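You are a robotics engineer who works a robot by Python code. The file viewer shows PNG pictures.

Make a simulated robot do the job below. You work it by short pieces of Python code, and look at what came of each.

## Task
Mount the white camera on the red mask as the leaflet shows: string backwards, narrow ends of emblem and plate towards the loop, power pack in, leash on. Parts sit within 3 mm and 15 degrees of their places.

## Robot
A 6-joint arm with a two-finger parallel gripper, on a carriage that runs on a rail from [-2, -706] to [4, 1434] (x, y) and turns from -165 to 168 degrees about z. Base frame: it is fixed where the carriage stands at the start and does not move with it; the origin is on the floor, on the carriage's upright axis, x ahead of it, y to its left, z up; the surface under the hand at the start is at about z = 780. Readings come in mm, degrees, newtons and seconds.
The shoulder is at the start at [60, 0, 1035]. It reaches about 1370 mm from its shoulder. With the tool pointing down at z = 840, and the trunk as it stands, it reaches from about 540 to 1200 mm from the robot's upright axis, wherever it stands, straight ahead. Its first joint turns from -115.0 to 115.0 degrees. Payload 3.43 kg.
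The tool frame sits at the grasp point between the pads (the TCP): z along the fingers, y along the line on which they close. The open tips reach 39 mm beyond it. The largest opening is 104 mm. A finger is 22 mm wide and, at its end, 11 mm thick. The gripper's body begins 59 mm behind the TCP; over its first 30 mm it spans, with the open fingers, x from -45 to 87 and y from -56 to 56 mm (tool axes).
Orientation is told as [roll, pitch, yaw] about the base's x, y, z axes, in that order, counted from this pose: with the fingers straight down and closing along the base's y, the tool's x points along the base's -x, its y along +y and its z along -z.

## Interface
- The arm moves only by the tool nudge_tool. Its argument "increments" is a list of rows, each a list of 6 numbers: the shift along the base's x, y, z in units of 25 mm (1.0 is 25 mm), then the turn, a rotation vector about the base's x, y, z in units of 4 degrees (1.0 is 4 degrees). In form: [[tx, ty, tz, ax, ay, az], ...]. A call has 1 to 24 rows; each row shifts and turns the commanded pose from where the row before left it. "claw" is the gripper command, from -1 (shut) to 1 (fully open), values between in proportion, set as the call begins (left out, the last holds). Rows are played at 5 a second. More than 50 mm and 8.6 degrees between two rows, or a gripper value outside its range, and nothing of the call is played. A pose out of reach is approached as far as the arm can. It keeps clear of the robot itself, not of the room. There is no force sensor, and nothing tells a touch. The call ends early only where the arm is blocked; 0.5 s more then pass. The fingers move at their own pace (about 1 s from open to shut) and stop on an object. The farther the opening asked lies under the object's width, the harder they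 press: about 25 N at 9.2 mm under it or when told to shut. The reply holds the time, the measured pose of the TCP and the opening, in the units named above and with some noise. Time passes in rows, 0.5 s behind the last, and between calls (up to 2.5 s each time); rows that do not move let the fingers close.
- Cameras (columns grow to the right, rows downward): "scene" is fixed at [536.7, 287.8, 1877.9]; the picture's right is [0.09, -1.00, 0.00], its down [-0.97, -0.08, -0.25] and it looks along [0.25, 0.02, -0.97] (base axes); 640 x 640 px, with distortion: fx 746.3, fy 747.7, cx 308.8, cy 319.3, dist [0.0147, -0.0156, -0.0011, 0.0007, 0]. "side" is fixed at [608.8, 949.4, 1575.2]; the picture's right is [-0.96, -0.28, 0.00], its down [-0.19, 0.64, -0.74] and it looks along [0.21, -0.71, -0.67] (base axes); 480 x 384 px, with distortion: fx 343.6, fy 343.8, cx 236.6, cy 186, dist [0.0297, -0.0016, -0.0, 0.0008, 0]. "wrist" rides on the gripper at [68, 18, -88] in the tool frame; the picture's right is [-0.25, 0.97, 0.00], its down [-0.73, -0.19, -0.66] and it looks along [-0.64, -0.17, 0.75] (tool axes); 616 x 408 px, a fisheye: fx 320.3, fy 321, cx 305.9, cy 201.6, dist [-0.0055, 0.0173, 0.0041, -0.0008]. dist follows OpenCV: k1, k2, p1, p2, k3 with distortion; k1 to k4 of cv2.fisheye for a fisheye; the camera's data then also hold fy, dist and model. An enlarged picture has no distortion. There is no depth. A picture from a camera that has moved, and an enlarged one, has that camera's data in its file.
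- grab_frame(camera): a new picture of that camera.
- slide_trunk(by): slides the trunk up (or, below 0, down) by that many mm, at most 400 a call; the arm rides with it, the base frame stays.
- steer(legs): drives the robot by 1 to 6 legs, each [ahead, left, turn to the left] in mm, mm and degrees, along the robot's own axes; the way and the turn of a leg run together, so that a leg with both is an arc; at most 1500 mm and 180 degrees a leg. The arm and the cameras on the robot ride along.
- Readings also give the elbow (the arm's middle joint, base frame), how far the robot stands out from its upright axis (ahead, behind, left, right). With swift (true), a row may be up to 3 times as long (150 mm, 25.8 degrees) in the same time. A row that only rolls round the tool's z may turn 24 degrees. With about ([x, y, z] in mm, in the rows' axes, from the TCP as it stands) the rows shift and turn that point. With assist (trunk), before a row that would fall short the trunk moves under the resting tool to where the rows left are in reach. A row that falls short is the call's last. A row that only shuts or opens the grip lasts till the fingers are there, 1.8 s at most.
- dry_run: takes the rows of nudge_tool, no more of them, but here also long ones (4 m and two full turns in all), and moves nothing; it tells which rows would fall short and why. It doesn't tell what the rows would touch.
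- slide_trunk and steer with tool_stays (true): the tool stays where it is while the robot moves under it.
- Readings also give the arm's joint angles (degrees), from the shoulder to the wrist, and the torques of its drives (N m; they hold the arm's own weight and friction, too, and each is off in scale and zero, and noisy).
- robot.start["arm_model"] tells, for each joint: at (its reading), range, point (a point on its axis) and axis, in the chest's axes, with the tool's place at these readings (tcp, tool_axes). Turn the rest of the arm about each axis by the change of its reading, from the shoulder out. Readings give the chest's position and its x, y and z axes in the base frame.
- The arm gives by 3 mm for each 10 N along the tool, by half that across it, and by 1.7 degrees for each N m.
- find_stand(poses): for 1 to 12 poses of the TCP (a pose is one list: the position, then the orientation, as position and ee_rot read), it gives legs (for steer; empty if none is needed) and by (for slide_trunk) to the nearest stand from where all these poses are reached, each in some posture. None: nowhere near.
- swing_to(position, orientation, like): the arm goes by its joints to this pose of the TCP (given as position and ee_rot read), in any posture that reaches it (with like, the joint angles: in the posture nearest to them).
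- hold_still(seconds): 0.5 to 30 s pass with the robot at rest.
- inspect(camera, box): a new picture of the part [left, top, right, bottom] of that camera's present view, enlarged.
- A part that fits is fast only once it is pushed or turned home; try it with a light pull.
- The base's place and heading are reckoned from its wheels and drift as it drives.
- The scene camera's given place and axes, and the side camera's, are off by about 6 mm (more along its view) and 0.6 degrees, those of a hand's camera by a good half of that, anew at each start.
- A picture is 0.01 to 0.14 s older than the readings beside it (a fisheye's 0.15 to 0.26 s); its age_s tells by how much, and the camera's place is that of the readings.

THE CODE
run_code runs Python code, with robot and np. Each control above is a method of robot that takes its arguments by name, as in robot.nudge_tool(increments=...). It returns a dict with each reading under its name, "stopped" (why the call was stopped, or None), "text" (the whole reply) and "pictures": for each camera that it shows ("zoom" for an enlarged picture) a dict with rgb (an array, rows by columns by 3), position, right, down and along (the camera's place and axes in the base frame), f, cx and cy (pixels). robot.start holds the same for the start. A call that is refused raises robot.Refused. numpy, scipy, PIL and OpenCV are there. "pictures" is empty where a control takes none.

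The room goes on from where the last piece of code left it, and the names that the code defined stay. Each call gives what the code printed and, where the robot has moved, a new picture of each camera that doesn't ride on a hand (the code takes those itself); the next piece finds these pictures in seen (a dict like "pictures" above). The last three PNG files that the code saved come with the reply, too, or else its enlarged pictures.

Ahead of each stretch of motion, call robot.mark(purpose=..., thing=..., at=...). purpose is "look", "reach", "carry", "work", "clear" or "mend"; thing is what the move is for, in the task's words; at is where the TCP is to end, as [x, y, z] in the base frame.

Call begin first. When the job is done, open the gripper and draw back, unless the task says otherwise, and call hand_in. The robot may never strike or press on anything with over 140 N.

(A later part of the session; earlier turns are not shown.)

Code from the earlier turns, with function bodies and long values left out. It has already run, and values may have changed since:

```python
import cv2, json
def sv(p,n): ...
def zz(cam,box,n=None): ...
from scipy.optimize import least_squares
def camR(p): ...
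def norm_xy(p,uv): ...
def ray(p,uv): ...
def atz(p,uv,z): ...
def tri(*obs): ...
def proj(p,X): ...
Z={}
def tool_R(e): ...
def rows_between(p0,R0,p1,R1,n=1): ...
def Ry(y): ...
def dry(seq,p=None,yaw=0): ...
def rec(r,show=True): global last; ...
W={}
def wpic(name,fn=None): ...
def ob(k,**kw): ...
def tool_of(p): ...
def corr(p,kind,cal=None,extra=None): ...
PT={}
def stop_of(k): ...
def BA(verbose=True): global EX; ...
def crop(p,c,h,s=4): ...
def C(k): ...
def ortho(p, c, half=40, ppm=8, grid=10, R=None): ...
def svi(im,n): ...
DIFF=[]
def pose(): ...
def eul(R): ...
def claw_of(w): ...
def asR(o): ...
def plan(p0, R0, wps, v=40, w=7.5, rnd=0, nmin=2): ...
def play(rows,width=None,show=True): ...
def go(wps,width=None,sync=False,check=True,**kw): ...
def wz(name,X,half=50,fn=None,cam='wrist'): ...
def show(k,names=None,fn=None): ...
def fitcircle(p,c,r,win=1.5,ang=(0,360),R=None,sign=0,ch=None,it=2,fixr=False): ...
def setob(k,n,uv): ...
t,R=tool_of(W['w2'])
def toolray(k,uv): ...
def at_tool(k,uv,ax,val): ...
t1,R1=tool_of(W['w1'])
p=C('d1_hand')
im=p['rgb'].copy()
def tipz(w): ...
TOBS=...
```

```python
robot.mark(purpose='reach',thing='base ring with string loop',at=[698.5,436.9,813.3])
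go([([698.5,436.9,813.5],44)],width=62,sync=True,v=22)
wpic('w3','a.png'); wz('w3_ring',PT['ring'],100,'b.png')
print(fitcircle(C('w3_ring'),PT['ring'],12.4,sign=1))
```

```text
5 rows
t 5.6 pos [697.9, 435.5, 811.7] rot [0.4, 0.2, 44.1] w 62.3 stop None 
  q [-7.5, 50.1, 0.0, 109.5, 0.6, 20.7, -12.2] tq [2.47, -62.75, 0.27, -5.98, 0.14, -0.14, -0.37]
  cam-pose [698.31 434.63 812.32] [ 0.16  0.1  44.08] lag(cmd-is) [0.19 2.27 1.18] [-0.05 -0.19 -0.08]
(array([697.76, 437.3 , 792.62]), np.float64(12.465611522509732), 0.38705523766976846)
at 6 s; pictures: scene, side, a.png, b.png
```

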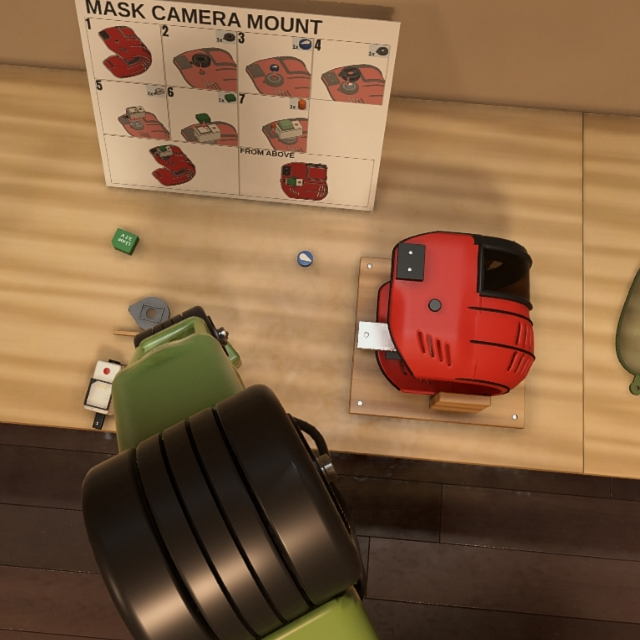

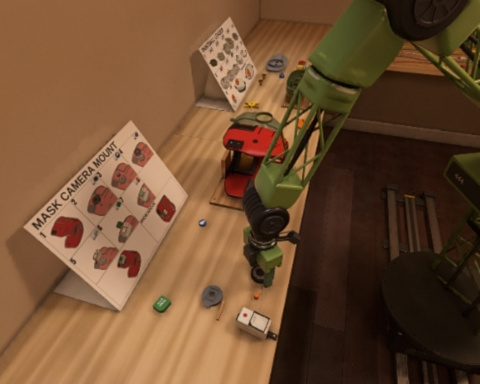

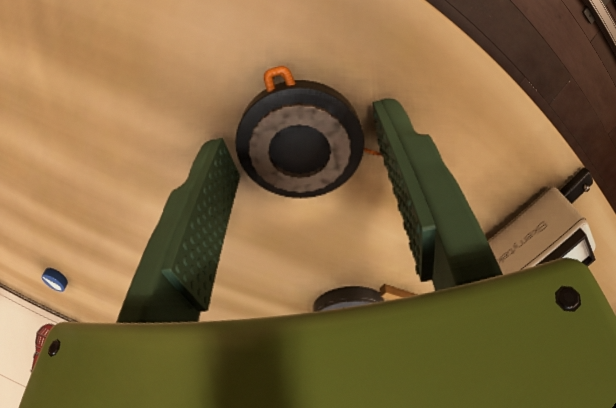

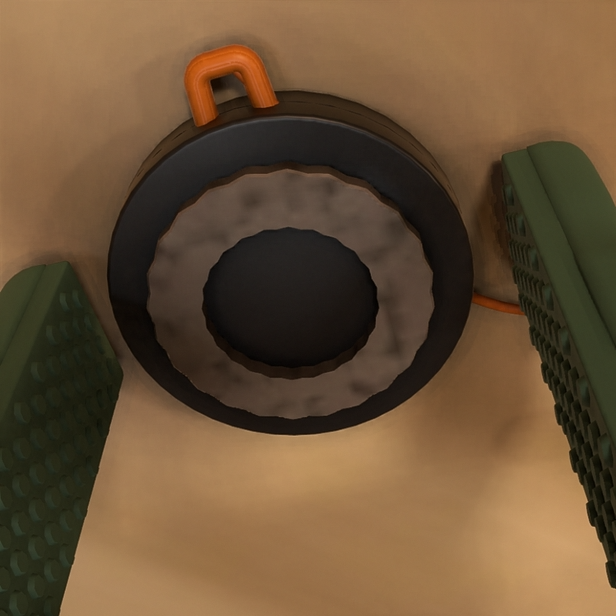

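```python
for z in [791.6,792.6,793.6]: print(fitcircle(C('w3_ring'),np.r_[PT['ring'][:2],z],12.47,win=.8,ch=(1,0,-1),sign=1,ang=(-30,120),fixr=True), fitcircle(C('w3_ring'),np.r_[PT['ring'][:2],z-2.5],26.2,win=1.2,ang=(-50,140)))
for uv,x in [((68,260),11),((124,374),-11),((502,155),11)]: print(at_tool('w3_ring',uv,0,x))
play([[0,0,0,0,0,0]],width=0)
wpic('w4'); wz('w4_ring',PT['ring'],100,'b.png')
```

```text
(array([698.11, 437.71, 791.6 ]), np.float64(12.470023094012285), 0.3514920741806691) (array([696.31, 435.38, 789.1 ]), np.float64(27.314066028002255), 0.2970188198387227)
(array([697.72, 437.63, 792.6 ]), np.float64(12.469989522102143), 0.325107514680564) (array([697.43, 436.82, 790.1 ]), np.float64(26.785068168835128), 0.40353653986541715)
(array([698.24, 437.61, 793.6 ]), np.float64(12.469911826836789), 0.40185189168022006) (array([697.01, 436.79, 791.1 ]), np.float64(26.526004659075852), 0.3270601634863439)
[ 11.   -31.42  30.76]
[-11.   -31.9   31.76]
[11.   31.67 30.63]
t 6.5 pos [697.7, 435.6, 812.2] rot [0.4, 0.2, 44.1] w 52.6 stop None 
  q [-7.5, 50.1, 0.0, 109.5, 0.6, 20.7, -12.2] tq [1.89, -62.29, 0.82, -5.94, 0.0, -0.16, -0.3]
  cam-pose [698.22 434.74 812.83] [ 0.16  0.1  44.07] lag(cmd-is) [0.28 2.16 0.67] [-0.05 -0.18 -0.07]
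at 7 s; pictures: scene, side, b.png
```

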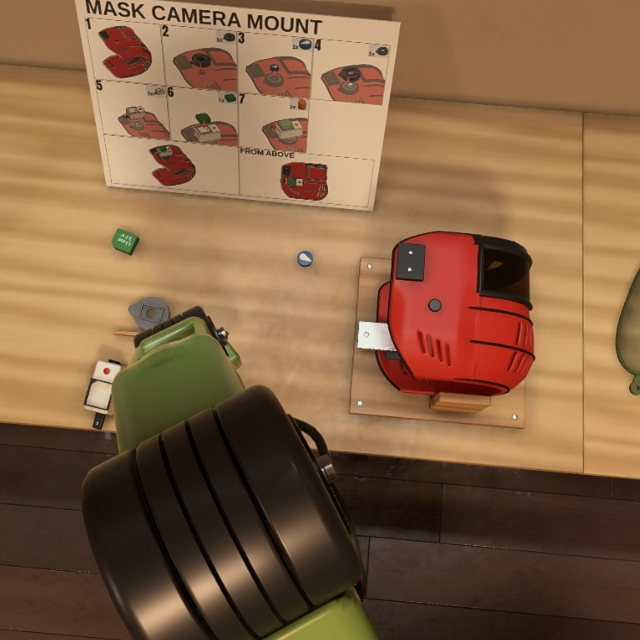

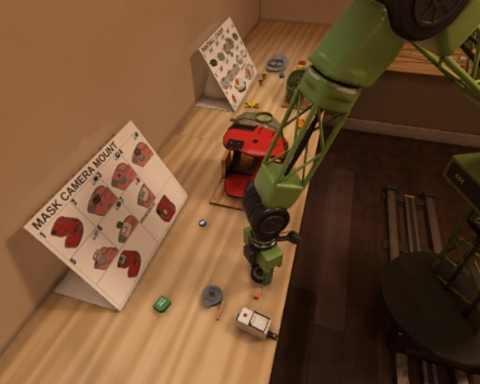

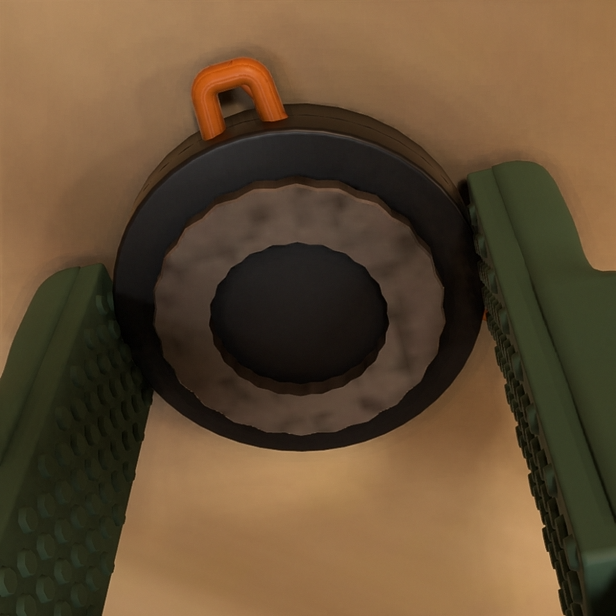

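```python
F=np.diag([-1.,1,-1])
def H(k):
    # camera in the hand frame (z up, equal to the base axes at yaw 0)
    p=Z[k] if k in Z else W[k]; t,R=tool_of(p); q=corr(p,'w'); M=(R@F).T
    q['position']=M@(q['position']-t)
    for a in('right','down','along'): q[a]=M@q[a]
    return q
robot.mark(purpose='carry',thing='base ring with string loop',at=[790,142,1023])
go([([698,437,835],44),([700,432,905],20)],v=30,rnd=.5)
wpic('w5','a.png'); t,R=pose(); wz('w5_ring',t+R@[0,0,20],100,'b.png'); zz('side',[225,240,305,320],'c.png')
```

```text
6 rows
t 8.2 pos [700.0, 429.8, 904.1] rot [0.3, 0.3, 20.2] w 52.6 stop None 
  q [-7.0, 43.4, 0.0, 108.9, 0.9, 28.0, 11.0] tq [2.12, -59.81, 0.54, -8.15, 0.14, -0.16, -0.58]
  cam-pose [699.75 429.39 904.72] [ 0.28  0.16 20.1 ] lag(cmd-is) [0.25 2.61 0.28] [-0.21 -0.25 -0.09]
at 9 s; pictures: scene, side, a.png, b.png, c.png
```

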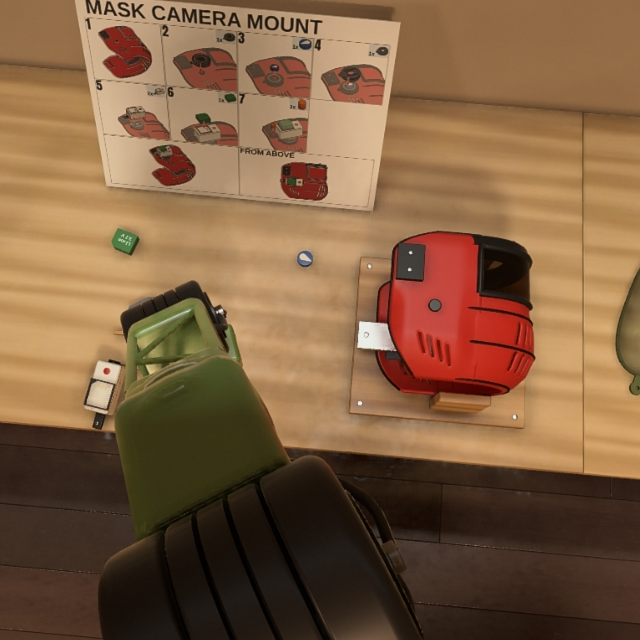

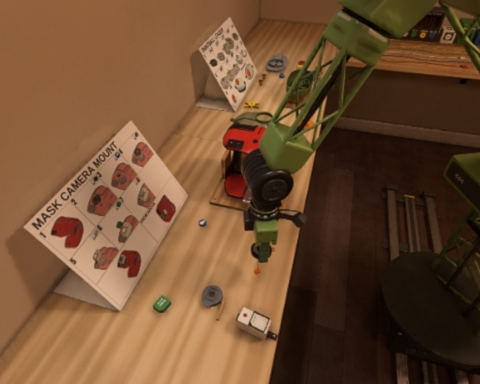

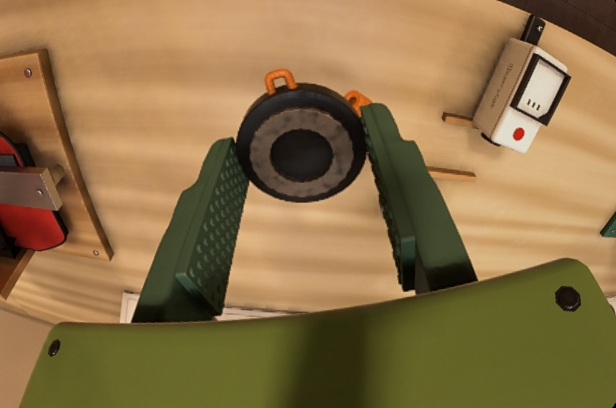

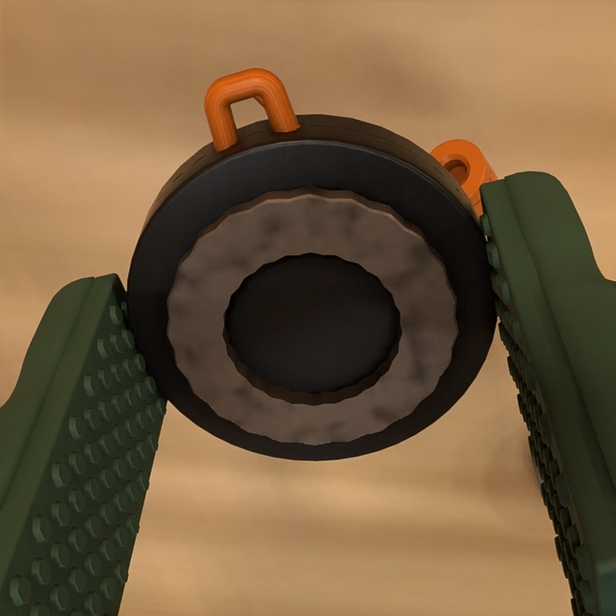

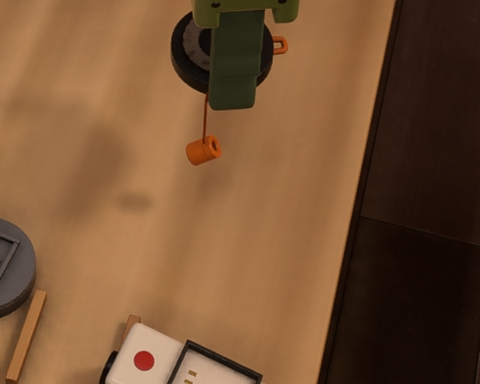

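```python
Z['d5_cap']=zz('side',[238,240,278,285],'a.png'); Z['w5_cap']=zz('wrist',[320,70,390,140],'b.png'); Z['w5_loop']=zz('wrist',[250,55,320,125],'c.png')
```

```text
at 11 s; pictures: a.png, b.png, c.png
```

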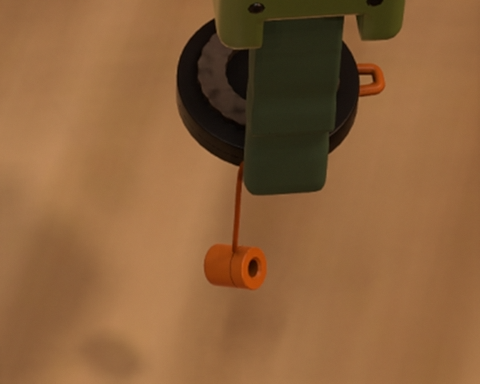

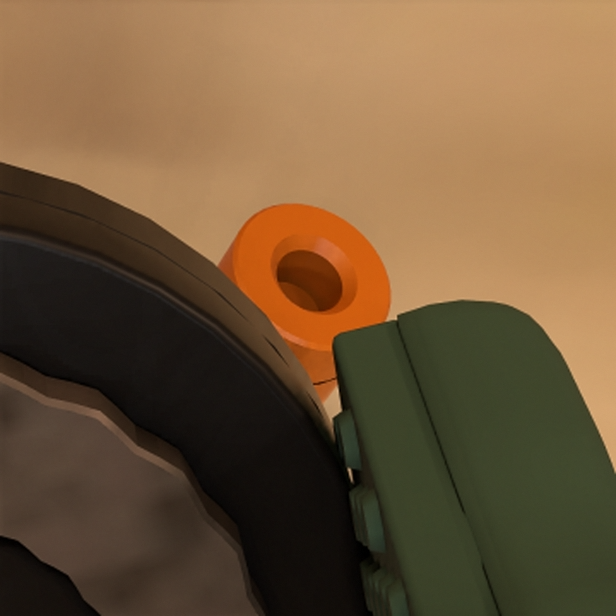

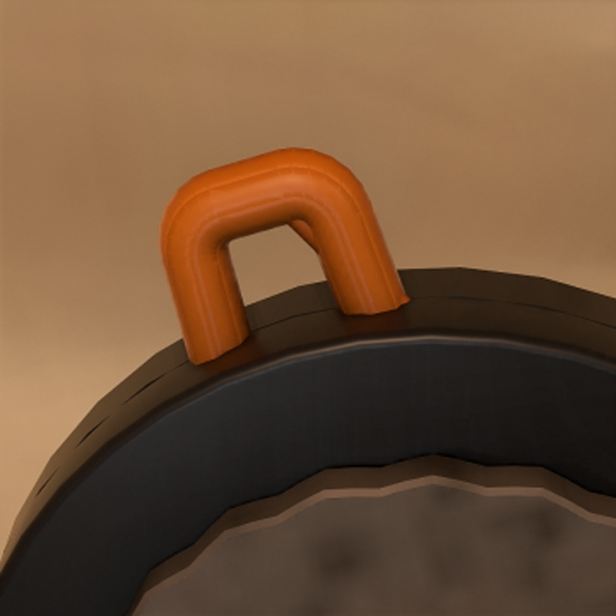

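```python
t,R=pose(); X,e=tri((C('d5_cap'),(254,268)),(C('w5_cap'),(312,276))); print(X,e,'hand',(R@F).T@(X-t))
o,d=ray(C('d5_cap'),(235,247)); 
for s in [780,785,790,795,800]:
    print([(R@F).T@(atz(C('d5_cap'),(235,247),s+45)-t)])
print(proj(C('d5_cap'),[t+R@F@np.array(v) for v in [(0,0,-20),(-32,0,-26),(0,26,-32),(7.6,25,-27)]]))
svi(ortho(H('w5_ring'),[0,0,-20]),'a.png')
for z in [-18,-19,-20,-21]:
    print(z,fitcircle(H('w5_ring'),[1.5,0,z],12.47,win=2,ch=(1,0,-1),sign=1,ang=(0,360)), fitcircle(H('w5_ring'),[1.5,0,z-2.5],26.2,win=2,ang=(-60,60)))
```

```text
[696.43 458.6  828.  ] [0.2, 0.2] hand [  7.37  28.39 -77.28]
[array([ 11.92,  18.58, -80.23])]
[array([ 12.47,  21.94, -75.24])]
[array([ 13.02,  25.31, -70.26])]
[array([ 13.57,  28.67, -65.27])]
[array([ 14.13,  32.04, -60.29])]
[[275.19  68.59]
 [383.97  74.42]
 [285.04 168.1 ]
 [258.7  156.38]]
-18 (array([ -0.58,   0.34, -18.  ]), np.float64(12.214970941027298), 0.08224086532548647) (array([  6.73,  -1.39, -20.5 ]), np.float64(22.025794812382074), 0.42679924675243797)
-19 (array([  0.04,   0.15, -19.  ]), np.float64(12.327653174938918), 0.09201711029920112) (array([ -0.18,   0.16, -21.5 ]), np.float64(25.747233804746454), 0.019668883373700652)
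-20 (array([  0.66,  -0.03, -20.  ]), np.float64(12.448188676578148), 0.08762675376119944) (array([  0.45,  -0.02, -22.5 ]), np.float64(25.974388612050873), 0.004353381801163181)
-21 (array([  1.29,  -0.21, -21.  ]), np.float64(12.565726009795357), 0.08757134804223554) (array([  1.06,  -0.2 , -23.5 ]), np.float64(26.22259057959965), 0.007809935623317443)
at 11 s; pictures: a.png
```

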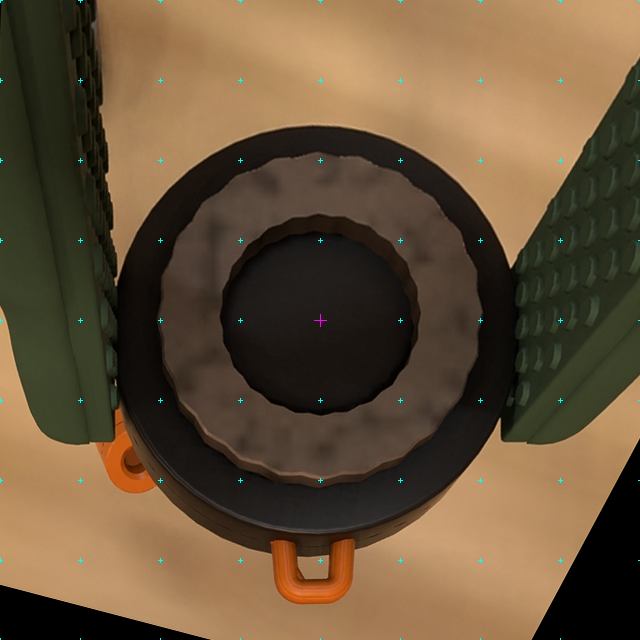

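```python
c=[820,135,991]
svi(ortho(C('s_mask'),c,half=80,ppm=4),'a.png'); svi(ortho(C('w0_a'),c,half=80,ppm=4),'b.png'); svi(ortho(C('w1'),c,half=80,ppm=4),'c.png')
for uv in [(304,354),(499,384),(365,548)]: print(atz(C('w1_mask'),uv,999.5))
for k in ['w1_mask','s_mask','w0_a']:
    print(k,fitcircle(C(k),PT['stud'],7.5,win=1.5))
```

```text
[819.95 158.41 999.5 ]
[820.07 191.74 999.5 ]
[864.91 158.2  999.5 ]
w1_mask (array([790.54, 142.04, 994.72]), np.float64(7.744721022290209), 0.08781009485260505)
s_mask (array([790.01, 142.19, 994.72]), np.float64(8.25953499899079), 0.10486222642535203)
w0_a (array([790.66, 141.65, 994.72]), np.float64(7.770200807427872), 0.11819136139772901)
at 11 s; pictures: a.png, b.png, c.png
```

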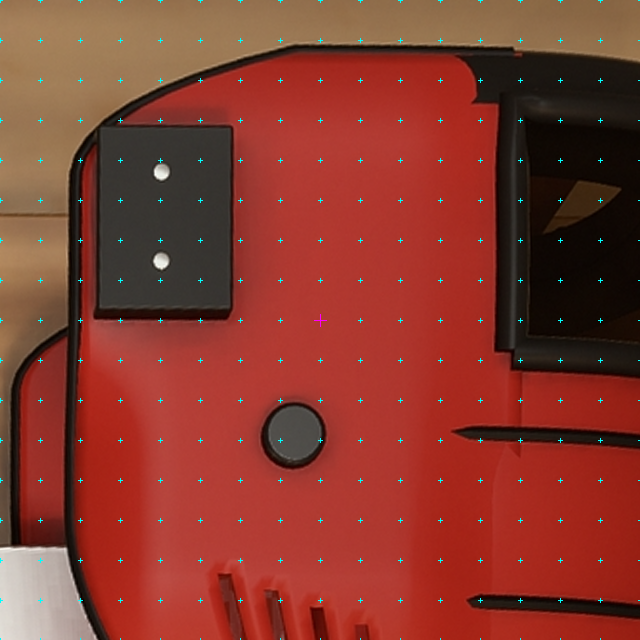

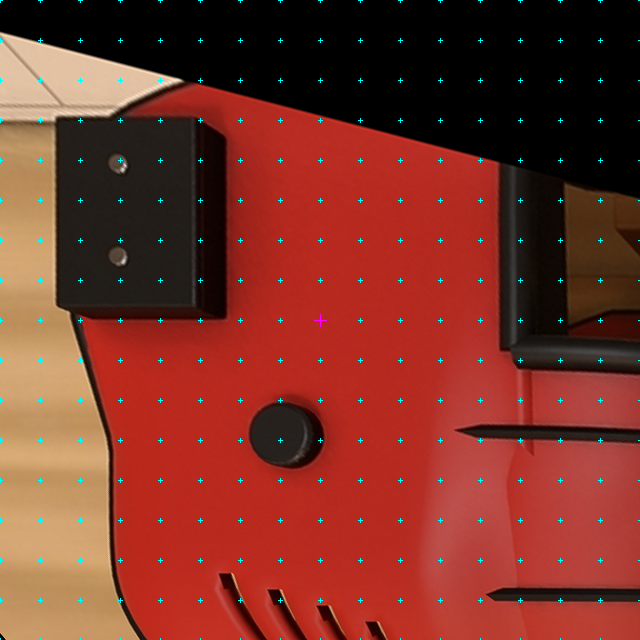

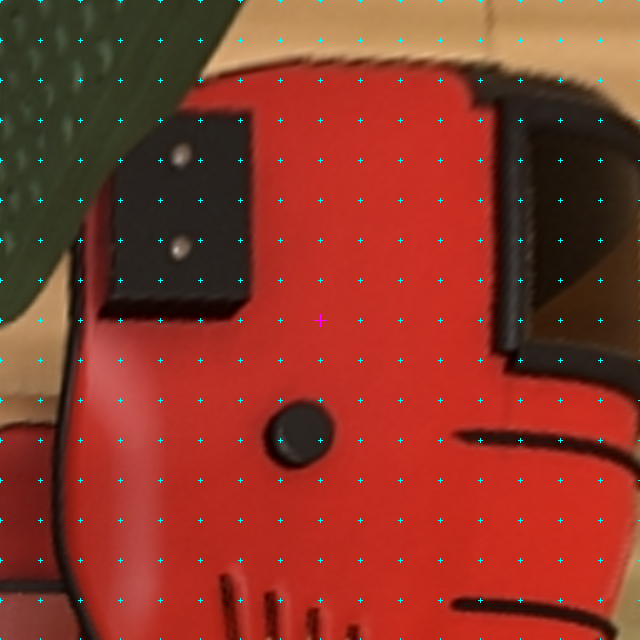

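```python
go([([745,325,1085],-38),([830,141,1100],-90)],v=40,w=7.5,rnd=1.5)
wpic('w6','a.png')
```

```text
16 rows
t 14.9 pos [828.4, 139.1, 1099.5] rot [0.4, 0.2, -89.6] w 52.6 stop None 
  q [16.7, 32.6, 0.0, 100.0, 0.0, 47.0, 98.0] tq [1.63, -52.58, -0.21, -11.69, 0.09, -0.15, -0.37]
  cam-pose [ 828.33  138.97 1101.15] [  0.26  -0.02 -89.71] lag(cmd-is) [ 1.67  2.03 -1.15] [ 0.02  0.26 -0.29]
at 15 s; pictures: scene, side, a.png
```

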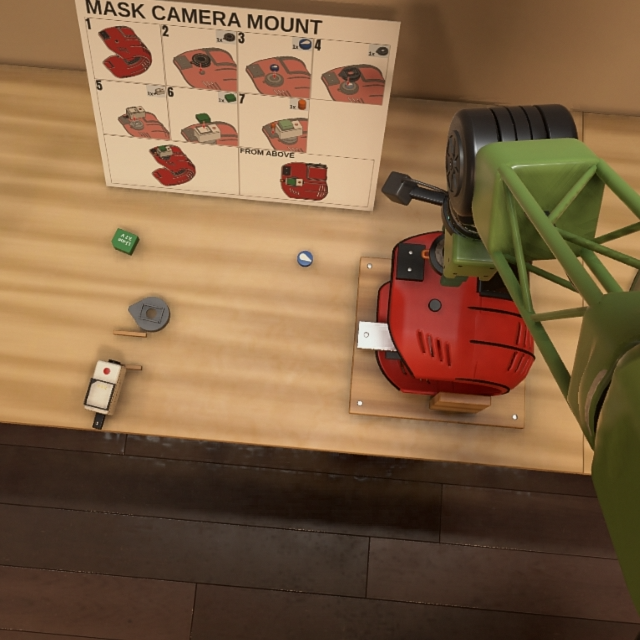

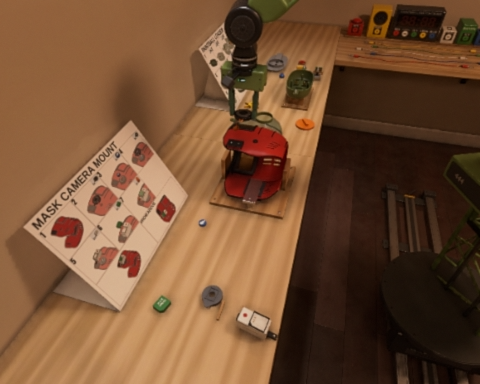

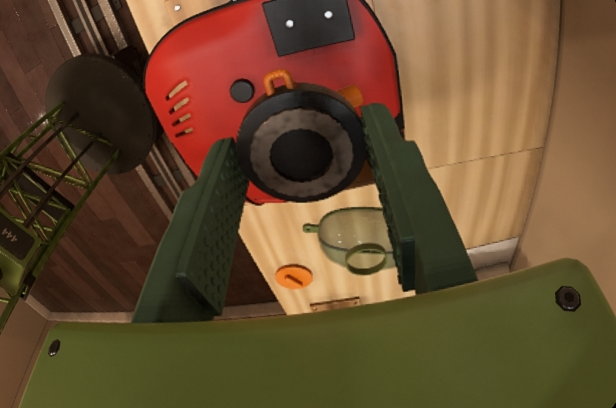

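```python
Z['w6_mask']=zz('wrist',[220,0,350,120],'a.png'); Z['d6_cap']=zz('side',[215,100,275,155],'b.png'); Z['w6_ring']=zz('wrist',[220,50,385,215],'c.png'); show('w6_mask')
```

```text
w6_mask r1 [514.5 116. ]
w6_mask r2 [343.2 166.5]
w6_mask stud [145.9 487.8]
at 18 s; pictures: a.png, b.png, c.png
```

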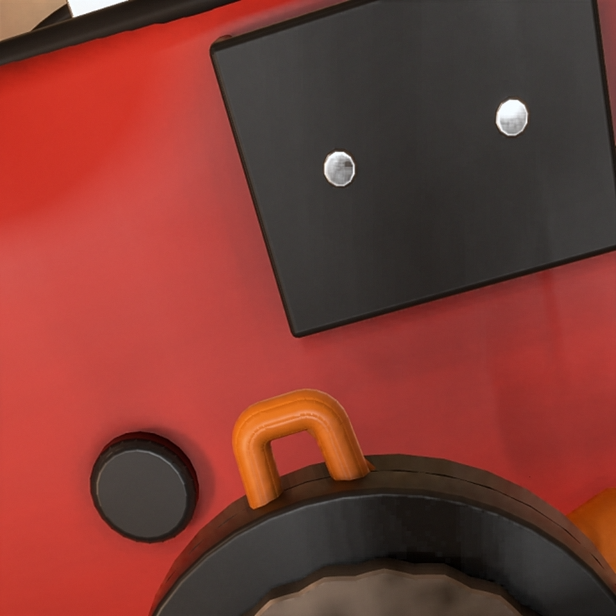

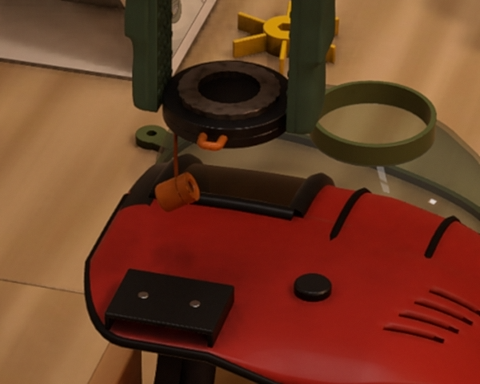

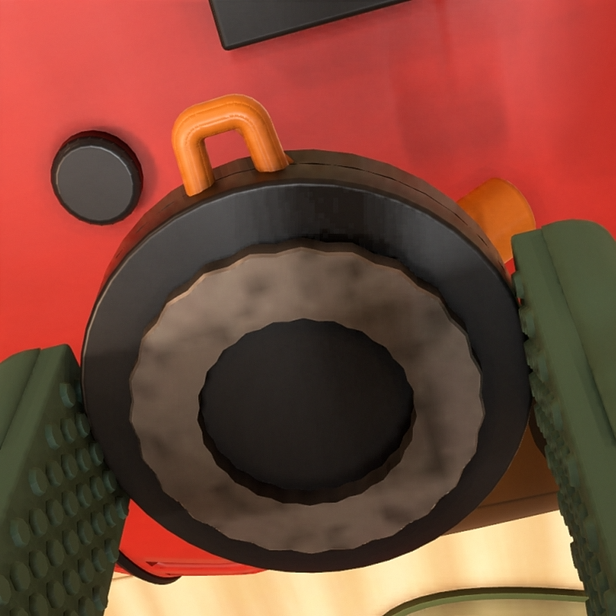

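```python
ob('w6_mask',r1=(511.5,117),r2=(339.5,168.5)); ob('d6_cap',r1=(143,295),r2=(195,303.5),stud=(312,283))
for k in ['w6_mask','w1_mask','w0_a']:
    c,r,e=fitcircle(C(k),PT['stud'],7.6,win=.8); print(k,c,r,e); setob(k,'stud',proj(C(k),c)[0])
BA()
ims=[]
for i in range(2):
    a=zz('side',[222,115,254,140]); b=zz('wrist',[320,70,390,140]); ims.append(np.hstack([cv2.resize(a['rgb'],(400,320)),cv2.resize(b['rgb'],(320,320))]))
svi(np.vstack(ims),'a.png')
print(fitcircle(H('w6_ring'),[.7,0,-20.3],12.47,win=1,ch=(1,0,-1),sign=1), fitcircle(H('w6_ring'),[.7,0,-23.3],26.2,win=1,ang=(-60,60)))
```

```text
w6_mask [790.08 141.76 994.72] 8.388867806310573 0.10525322178307128
w1_mask [790.54 142.04 994.72] 7.744991975245578 0.09142697328515226
w0_a [790.69 141.66 994.72] 7.7732216186198135 0.09107403815814852
cost 9.9 n 85
s [7.59 3.13 2.63 0.03 0.32 0.07]
d [-1.96  1.57  4.36 -0.38 -0.08  0.44]
w [ 1.89  0.6   3.99 -0.08 -0.23 -0.06]
sd w [0.39 0.43 0.54 0.13 0.12 0.1 ]
w0 [-0.64 -0.21 -0.03 -0.    0.   -0.03]
w1 [ 0.04  0.1   0.03 -0.01 -0.01  0.04]
w2 [ 0.02 -0.02 -0.03  0.01  0.01 -0.04]
w6 [ 0.05  0.01 -0.05  0.   -0.01  0.  ]
FL [900.93 212.71 795.53] [0.75 0.62 1.05]
NL [691.61 213.29 794.51] [0.73 0.79 2.05]
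NR [690.86 -12.27 792.68] [1.02 1.52 2.9 ]
btn [702.74 577.63 824.64] [0.6  0.56 0.88]
cap [693.04 504.12 794.55] [0.53 0.55 1.2 ]
clamp [786.68 212.4  825.56] [0.66 0.59 1.95]
emb [907.04 311.55 789.05] [0.79 0.61 1.07]
g2 [680.13 581.34 822.75] [0.58 0.57 0.76]
pin [631.24 589.31 792.34] [0.6  0.6  0.82]
r1 [ 853.38  175.65 1000.51] [0.37 0.39 0.73]
r2 [ 831.28  175.69 1000.55] [0.34 0.36 0.7 ]
ring [698.52 437.02 792.63] [0.42 0.38 0.81]
stud [790.32 141.98 994.89] [0.34 0.39 0.71]
[('d_mask', 'FL', np.float64(0.7)), ('d_parts', 'pin', np.float64(0.8)), ('d1_hand', (-11, -52.7, 39), np.float64(0.7))]
(array([  0.88,  -0.02, -20.3 ]), np.float64(12.501287324048402), 0.09458195128701874) (array([  1.05,  -0.12, -23.3 ]), np.float64(26.124019108651108), 0.0026855019597107344)
at 18 s; pictures: a.png
```

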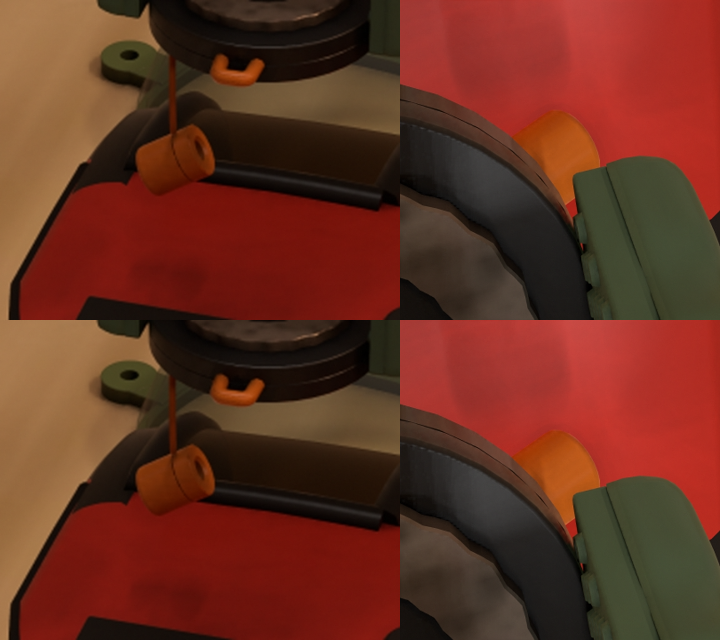

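```python
go([([830.5,142.5,1074],-90),([811,143.5,1068],-90),([796,144,1053],-90),([791,144.3,1035],-90)],v=11,rnd=.6)
wpic('w7','a.png'); Z['d7']=zz('side',[215,110,275,160],'b.png'); Z['s7']=zz('scene',[390,235,490,335],'c.png')
```

```text
10 rows
t 20.2 pos [790.9, 142.8, 1035.2] rot [0.4, 0.2, -89.6] w 52.6 stop None 
  q [15.9, 33.8, 0.0, 108.0, 0.0, 37.8, 98.7] tq [2.13, -53.66, 0.95, -10.79, 0.05, -0.16, -0.18]
  cam-pose [ 790.36  144.09 1035.57] [  0.48  -0.02 -89.72] lag(cmd-is) [ 0.64  0.21 -0.57] [ 0.02  0.48 -0.28]
at 20 s; pictures: scene, side, a.png, b.png, c.png
```

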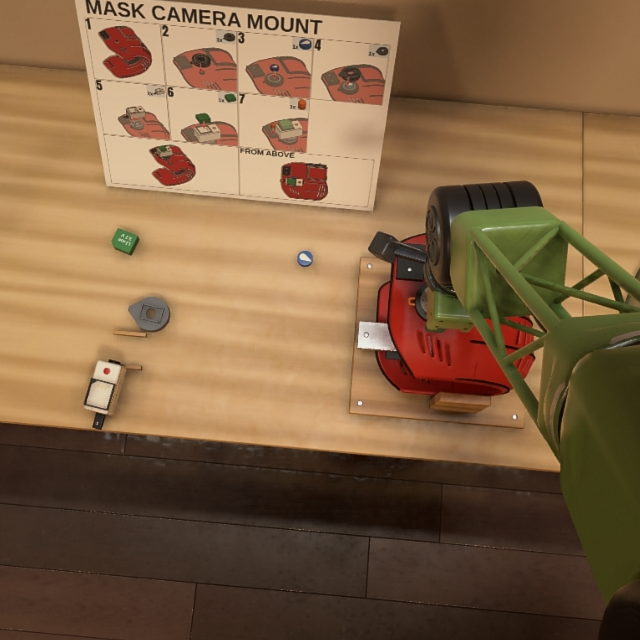

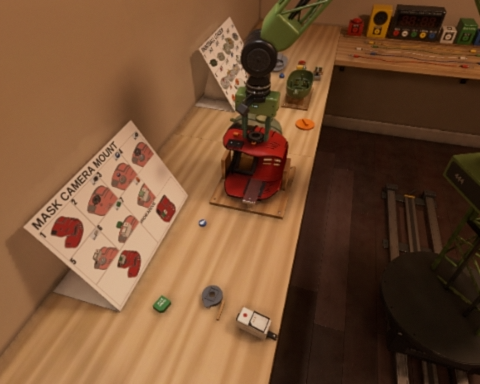

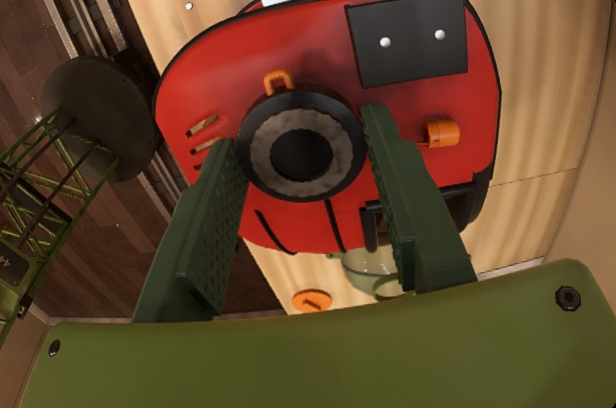

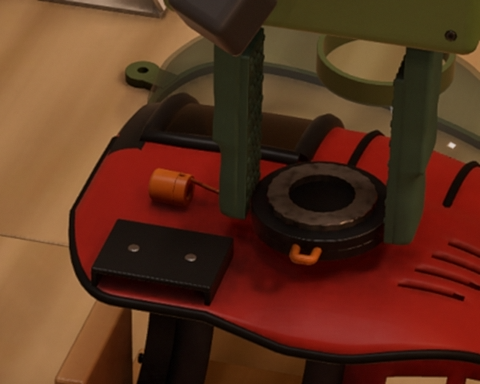

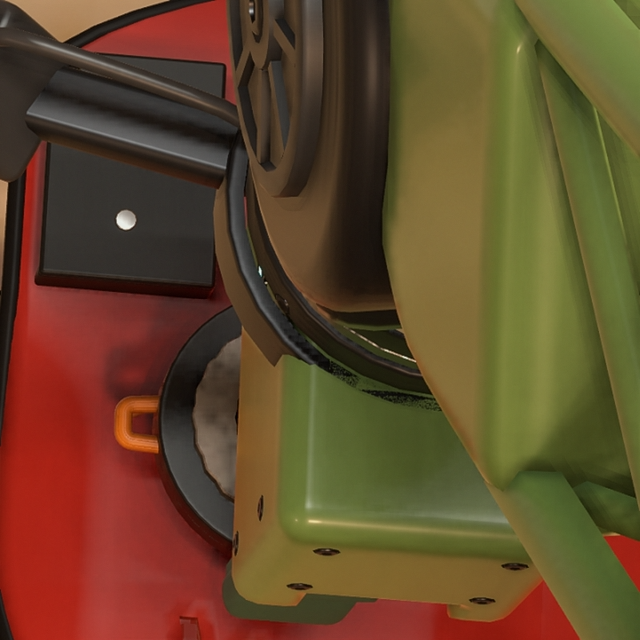

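```python
Z['w7_riv']=zz('wrist',[350,0,475,100],'a.png'); Z['w7_ring']=zz('wrist',[220,50,385,215]); Z['w7_cap']=zz('wrist',[400,95,480,175],'b.png')
def rivets(k):
    out=[]
    for n in('r1','r2'):
        c,r,e=fitcircle(C(k),PT[n],2.1,win=1.0,sign=-1); out.append(c-PT[n]); print(k,n,c-PT[n],round(r,2),round(e,2))
    return out
rivets('w7_riv'); rivets('w6_mask'); rivets('w1_mask')
c,r,e=fitcircle(H('w7_ring'),[.7,0,-20.3],12.47,win=1,ch=(1,0,-1),sign=1); t,R=pose(); print(c,r,'ring bottom centre',t+R@F@[c[0],c[1],-32.3],'stud',PT['stud'])
print(np.mean(DIFF,0),np.std(DIFF,0))
```

```text
w7_riv r1 [0.49 1.1  0.  ] 1.96 0.04
w7_riv r2 [0.45 1.17 0.  ] 1.94 0.04
w6_mask r1 [ 0.04 -0.03  0.  ] 1.93 0.01
w6_mask r2 [-0.05 -0.01  0.  ] 1.94 0.05
w1_mask r1 [-0.04 -0.17  0.  ] 2.06 0.05
w1_mask r2 [ 0.02 -0.06  0.  ] 2.06 0.05
[  0.87  -0.02 -20.3 ] 12.504944476791113 ring bottom centre [ 790.6   143.21 1003.27] stud [790.32 141.98 994.89]
[-0.15  0.57  0.79 -0.11  0.15 -0.06] [0.74 0.32 0.41 0.11 0.05 0.06]
at 20 s; pictures: a.png, b.png
```

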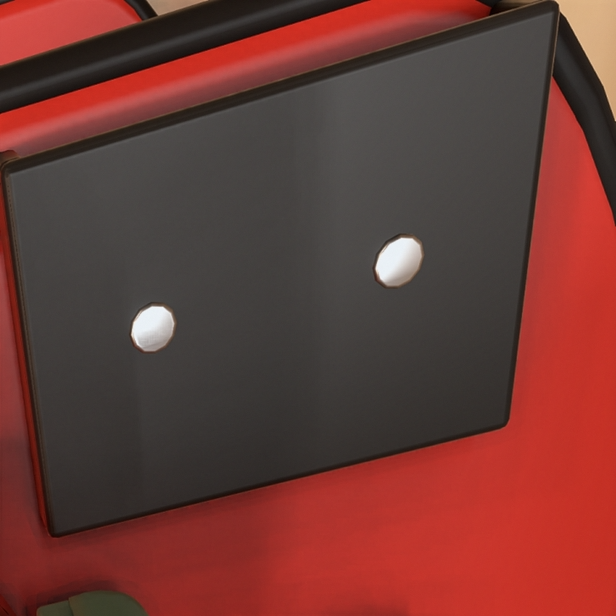

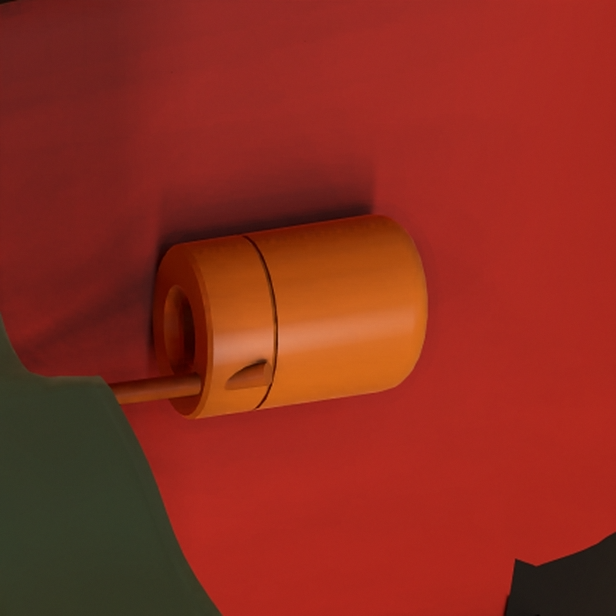

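```python
robot.mark(purpose='work',thing='base ring with string loop',at=[790.3,142.9,1023])
def rel(d,n=3,width=None,rv=(0,0,0),prof=None):
    prof=np.array(prof if prof is not None else np.ones(n),float); prof/=prof.sum()
    return play([[float(x) for x in np.r_[np.array(d)*f/25,np.array(rv)*f/4]] for f in prof],width)
rel([0.2,0,-15.3],prof=[5,4.5,3.3,2.5])
def ringcheck(s):
    Z[s+'_riv']=zz('wrist',[350,0,475,100]); Z[s+'_ring']=zz('wrist',[220,50,385,215],'a.png'); o=rivets(s+'_riv')
    for z in(-19.3,-20.3): print(fitcircle(H(s+'_ring'),[.7,0,z],12.47,win=1,ch=(1,0,-1),sign=1))
ringcheck('w8'); Z['d8']=zz('side',[225,120,275,160],'b.png')
```

```text
t 21.2 pos [790.4, 141.5, 1025.8] rot [0.5, 0.1, -89.6] w 52.6 stop None 
  q [15.9, 34.5, 0.0, 108.3, -0.1, 36.7, 98.8] tq [2.59, -41.68, 0.31, -5.03, 0.21, 0.22, -0.48]
  cam-pose [ 789.6   143.66 1024.2 ] [  0.42  -0.03 -89.7 ] lag(cmd-is) [ 1.6   0.64 -4.5 ] [ 0.03  0.42 -0.3 ]
w8_riv r1 [-0.61  0.99  0.  ] 1.96 0.04
w8_riv r2 [-0.47  1.05  0.  ] 1.94 0.04
(array([  0.28,   0.16, -19.3 ]), np.float64(12.371260453566812), 0.08735783355002624)
(array([  0.91,  -0.02, -20.3 ]), np.float64(12.488510057667508), 0.09212388582682074)
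at 22 s; pictures: scene, side, a.png, b.png
```

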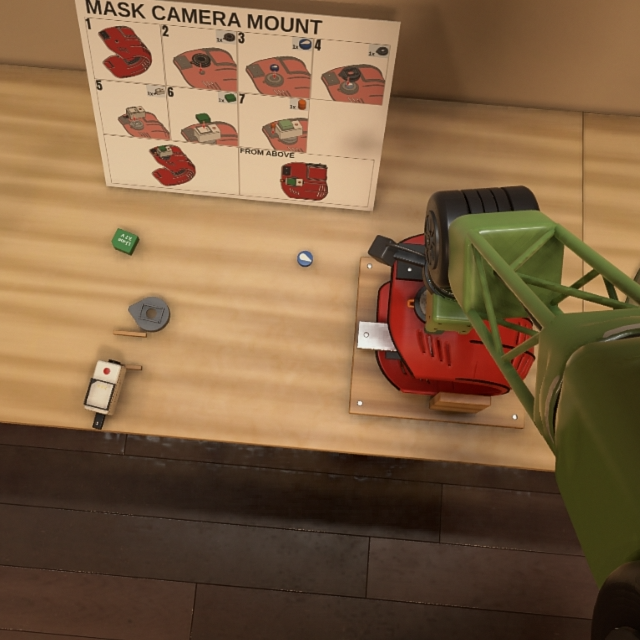

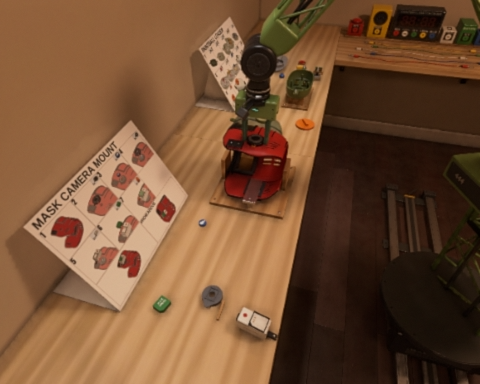

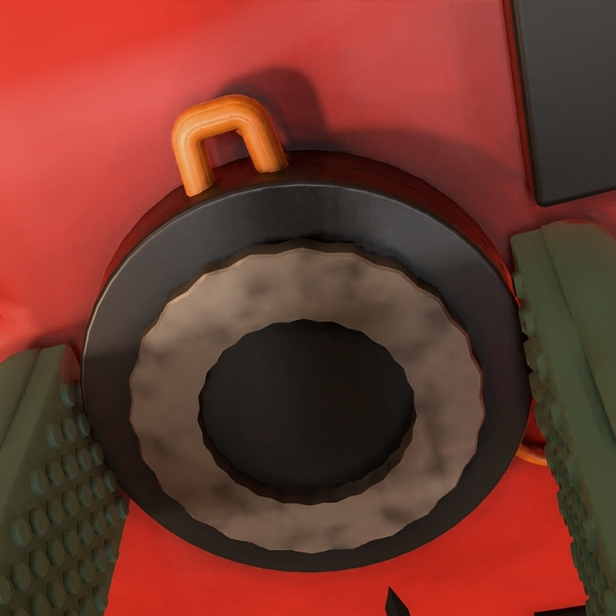

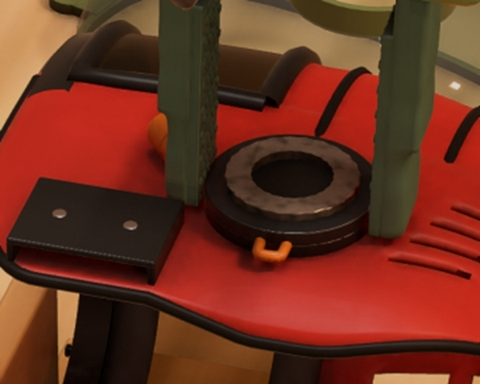

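```python
Z['s8']=zz('scene',[395,255,465,325],'a.png'); Z['w8_cap']=zz('wrist',[360,95,470,205],'b.png')
for k in ['w7_riv','w8_riv']:
    for n in('r1','r2'): setob(k,n,proj(C(k),fitcircle(C(k),PT[n],2.0,win=1.0,sign=-1)[0])[0])
def localfix(k,names=('r1','r2')):
    # shift of the camera that puts the rivets where they are known to be
    p=C(k); obs=[(n,proj(p,fitcircle(p,PT[n],2.0,win=1.0,sign=-1)[0])[0]) for n in names]
    def f(x):
        q=dict(p); q['position']=p['position']+x
        return np.r_[np.concatenate([(proj(q,PT[n])[0]-uv)/.5 for n,uv in obs]),x/.7]
    return least_squares(f,np.zeros(3)).x
print(localfix('w7_riv'),localfix('w8_riv'))
rivets('d8')
for z in [1002,1003,1004,1005]:
    print(z,fitcircle(C('d8'),[790.3,142,z],12.47,win=1.5,sign=1)[:2],fitcircle(C('d8'),[790.3,142,z-11.9],26.1,win=1.5,sign=1,ang=(20,70),fixr=True)[0])
svi(ortho(C('d8'),[790.3,142,991]),'c.png')
```

```text
[-0.45 -1.15 -0.08] [ 0.34 -0.83  0.64]
d8 r1 [ 0.06 -0.25  0.  ] 2.11 0.06
d8 r2 [ 0.13 -0.06  0.  ] 2.12 0.08
1002 (array([ 790.39,  142.8 , 1002.  ]), np.float64(11.765570488307983)) [791.27 139.19 990.1 ]
1003 (array([ 790.66,  140.62, 1003.  ]), np.float64(12.386843049477479)) [790.93 140.54 991.1 ]
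1004 (array([ 790.36,  142.04, 1004.  ]), np.float64(12.371915481507099)) [790.59 141.89 992.1 ]
1005 (array([ 790.04,  143.45, 1005.  ]), np.float64(12.35016205768236)) [790.25 143.25 993.1 ]
at 25 s; pictures: a.png, b.png, c.png
```

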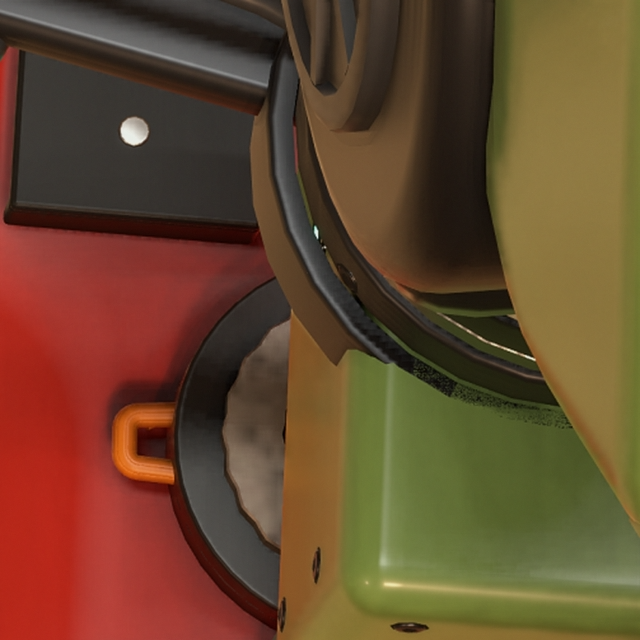

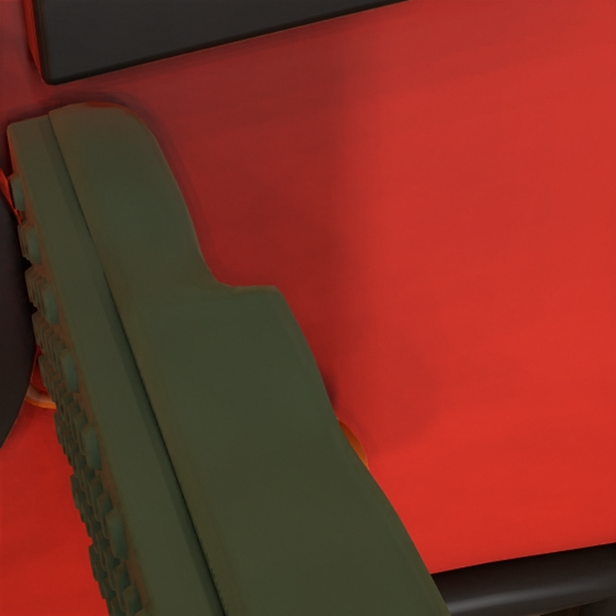

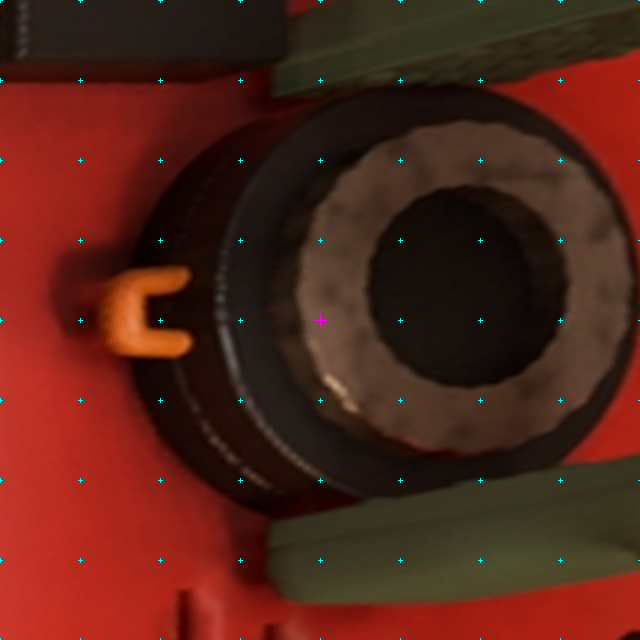

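```python
for z in [990,991,992,993]:
    print(z,'w1',fitcircle(C('w1_mask'),[790.3,142,z],8.5,win=1.2,ang=(80,170),sign=1,fixr=True,it=1)[0],'w0',fitcircle(C('w0_a'),[790.3,142,z],8.5,win=1.2,ang=(210,300),sign=1,fixr=True,it=1)[0],'d',fitcircle(C('d6_cap'),[790.3,142,z],8.5,win=1.5,ang=(60,150),sign=1,fixr=True,it=1)[0])
ims=[ortho(C(k),[790.3,142,991.5],half=16,ppm=10,grid=0) for k in['w1_mask','w0_a','d6_cap','w6_mask']]
for im in ims: cv2.circle(im,(160,160),85,(0,255,255),1)
svi(np.vstack([np.hstack(ims[:2]),np.hstack(ims[2:])]),'a.png')
Z['d8b']=zz('side',[240,135,265,155],'b.png')
```

```text
990 w1 [790.94 141.2  990.  ] w0 [790.57 143.09 990.  ] d [792.05 142.21 990.  ]
991 w1 [790.5  141.69 991.  ] w0 [790.68 142.86 991.  ] d [790.64 140.7  991.  ]
992 w1 [790.43 141.78 992.  ] w0 [790.48 142.09 992.  ] d [790.39 141.85 992.  ]
993 w1 [789.94 142.48 993.  ] w0 [790.26 141.31 993.  ] d [790.07 143.16 993.  ]
at 26 s; pictures: a.png, b.png
```

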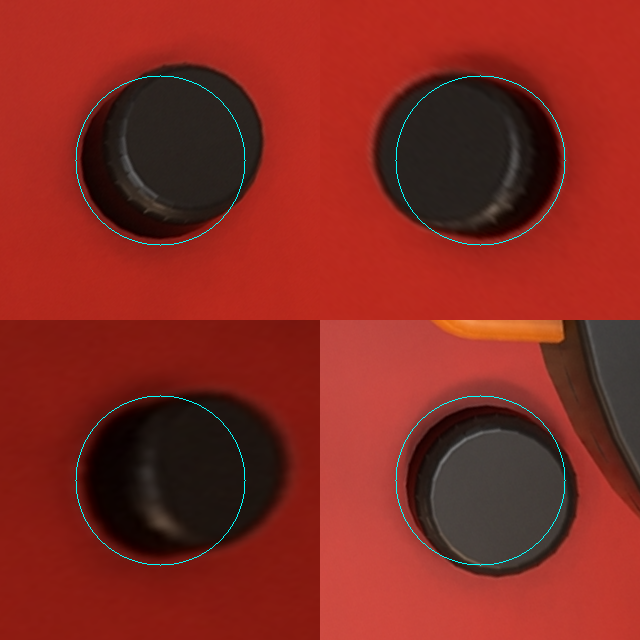

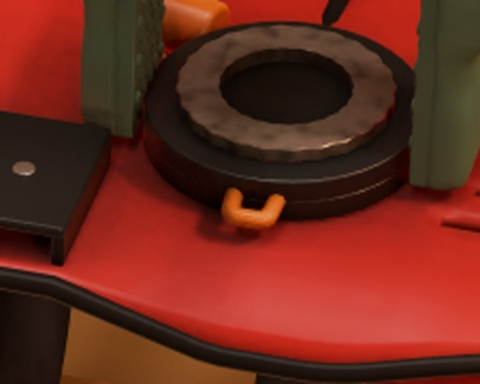

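```python
rel([0,0,6.8],n=2)
ringcheck('w9'); print(localfix('w9_riv')); Z['d9']=zz('side',[225,120,275,160],'b.png')
print(fitcircle(C('d9'),[790.3,142,1004],12.47,win=1.5,sign=1))
```

```text
t 27.0 pos [790.4, 141.6, 1025.7] rot [0.4, 0.1, -89.6] w 52.6 stop None 
  q [15.9, 34.4, 0.0, 108.3, -0.1, 36.9, 98.8] tq [-0.51, -55.86, 1.16, -10.96, 0.6, -0.12, -0.36]
  cam-pose [ 789.67  143.72 1024.16] [  0.36  -0.06 -89.72] lag(cmd-is) [1.53 0.58 2.34] [ 0.06  0.36 -0.28]
w9_riv r1 [-0.64  1.01  0.  ] 1.96 0.05
w9_riv r2 [-0.5   1.08  0.  ] 1.93 0.04
(array([  0.29,   0.15, -19.3 ]), np.float64(12.375897935184035), 0.0929899707020887)
(array([  0.92,  -0.03, -20.3 ]), np.float64(12.499421338988123), 0.09309657773649604)
[ 0.35 -0.83  0.72]
(array([ 790.37,  142.06, 1004.  ]), np.float64(12.377472725890671), 0.08235548723419406)
at 27 s; pictures: scene, side, a.png, b.png
```

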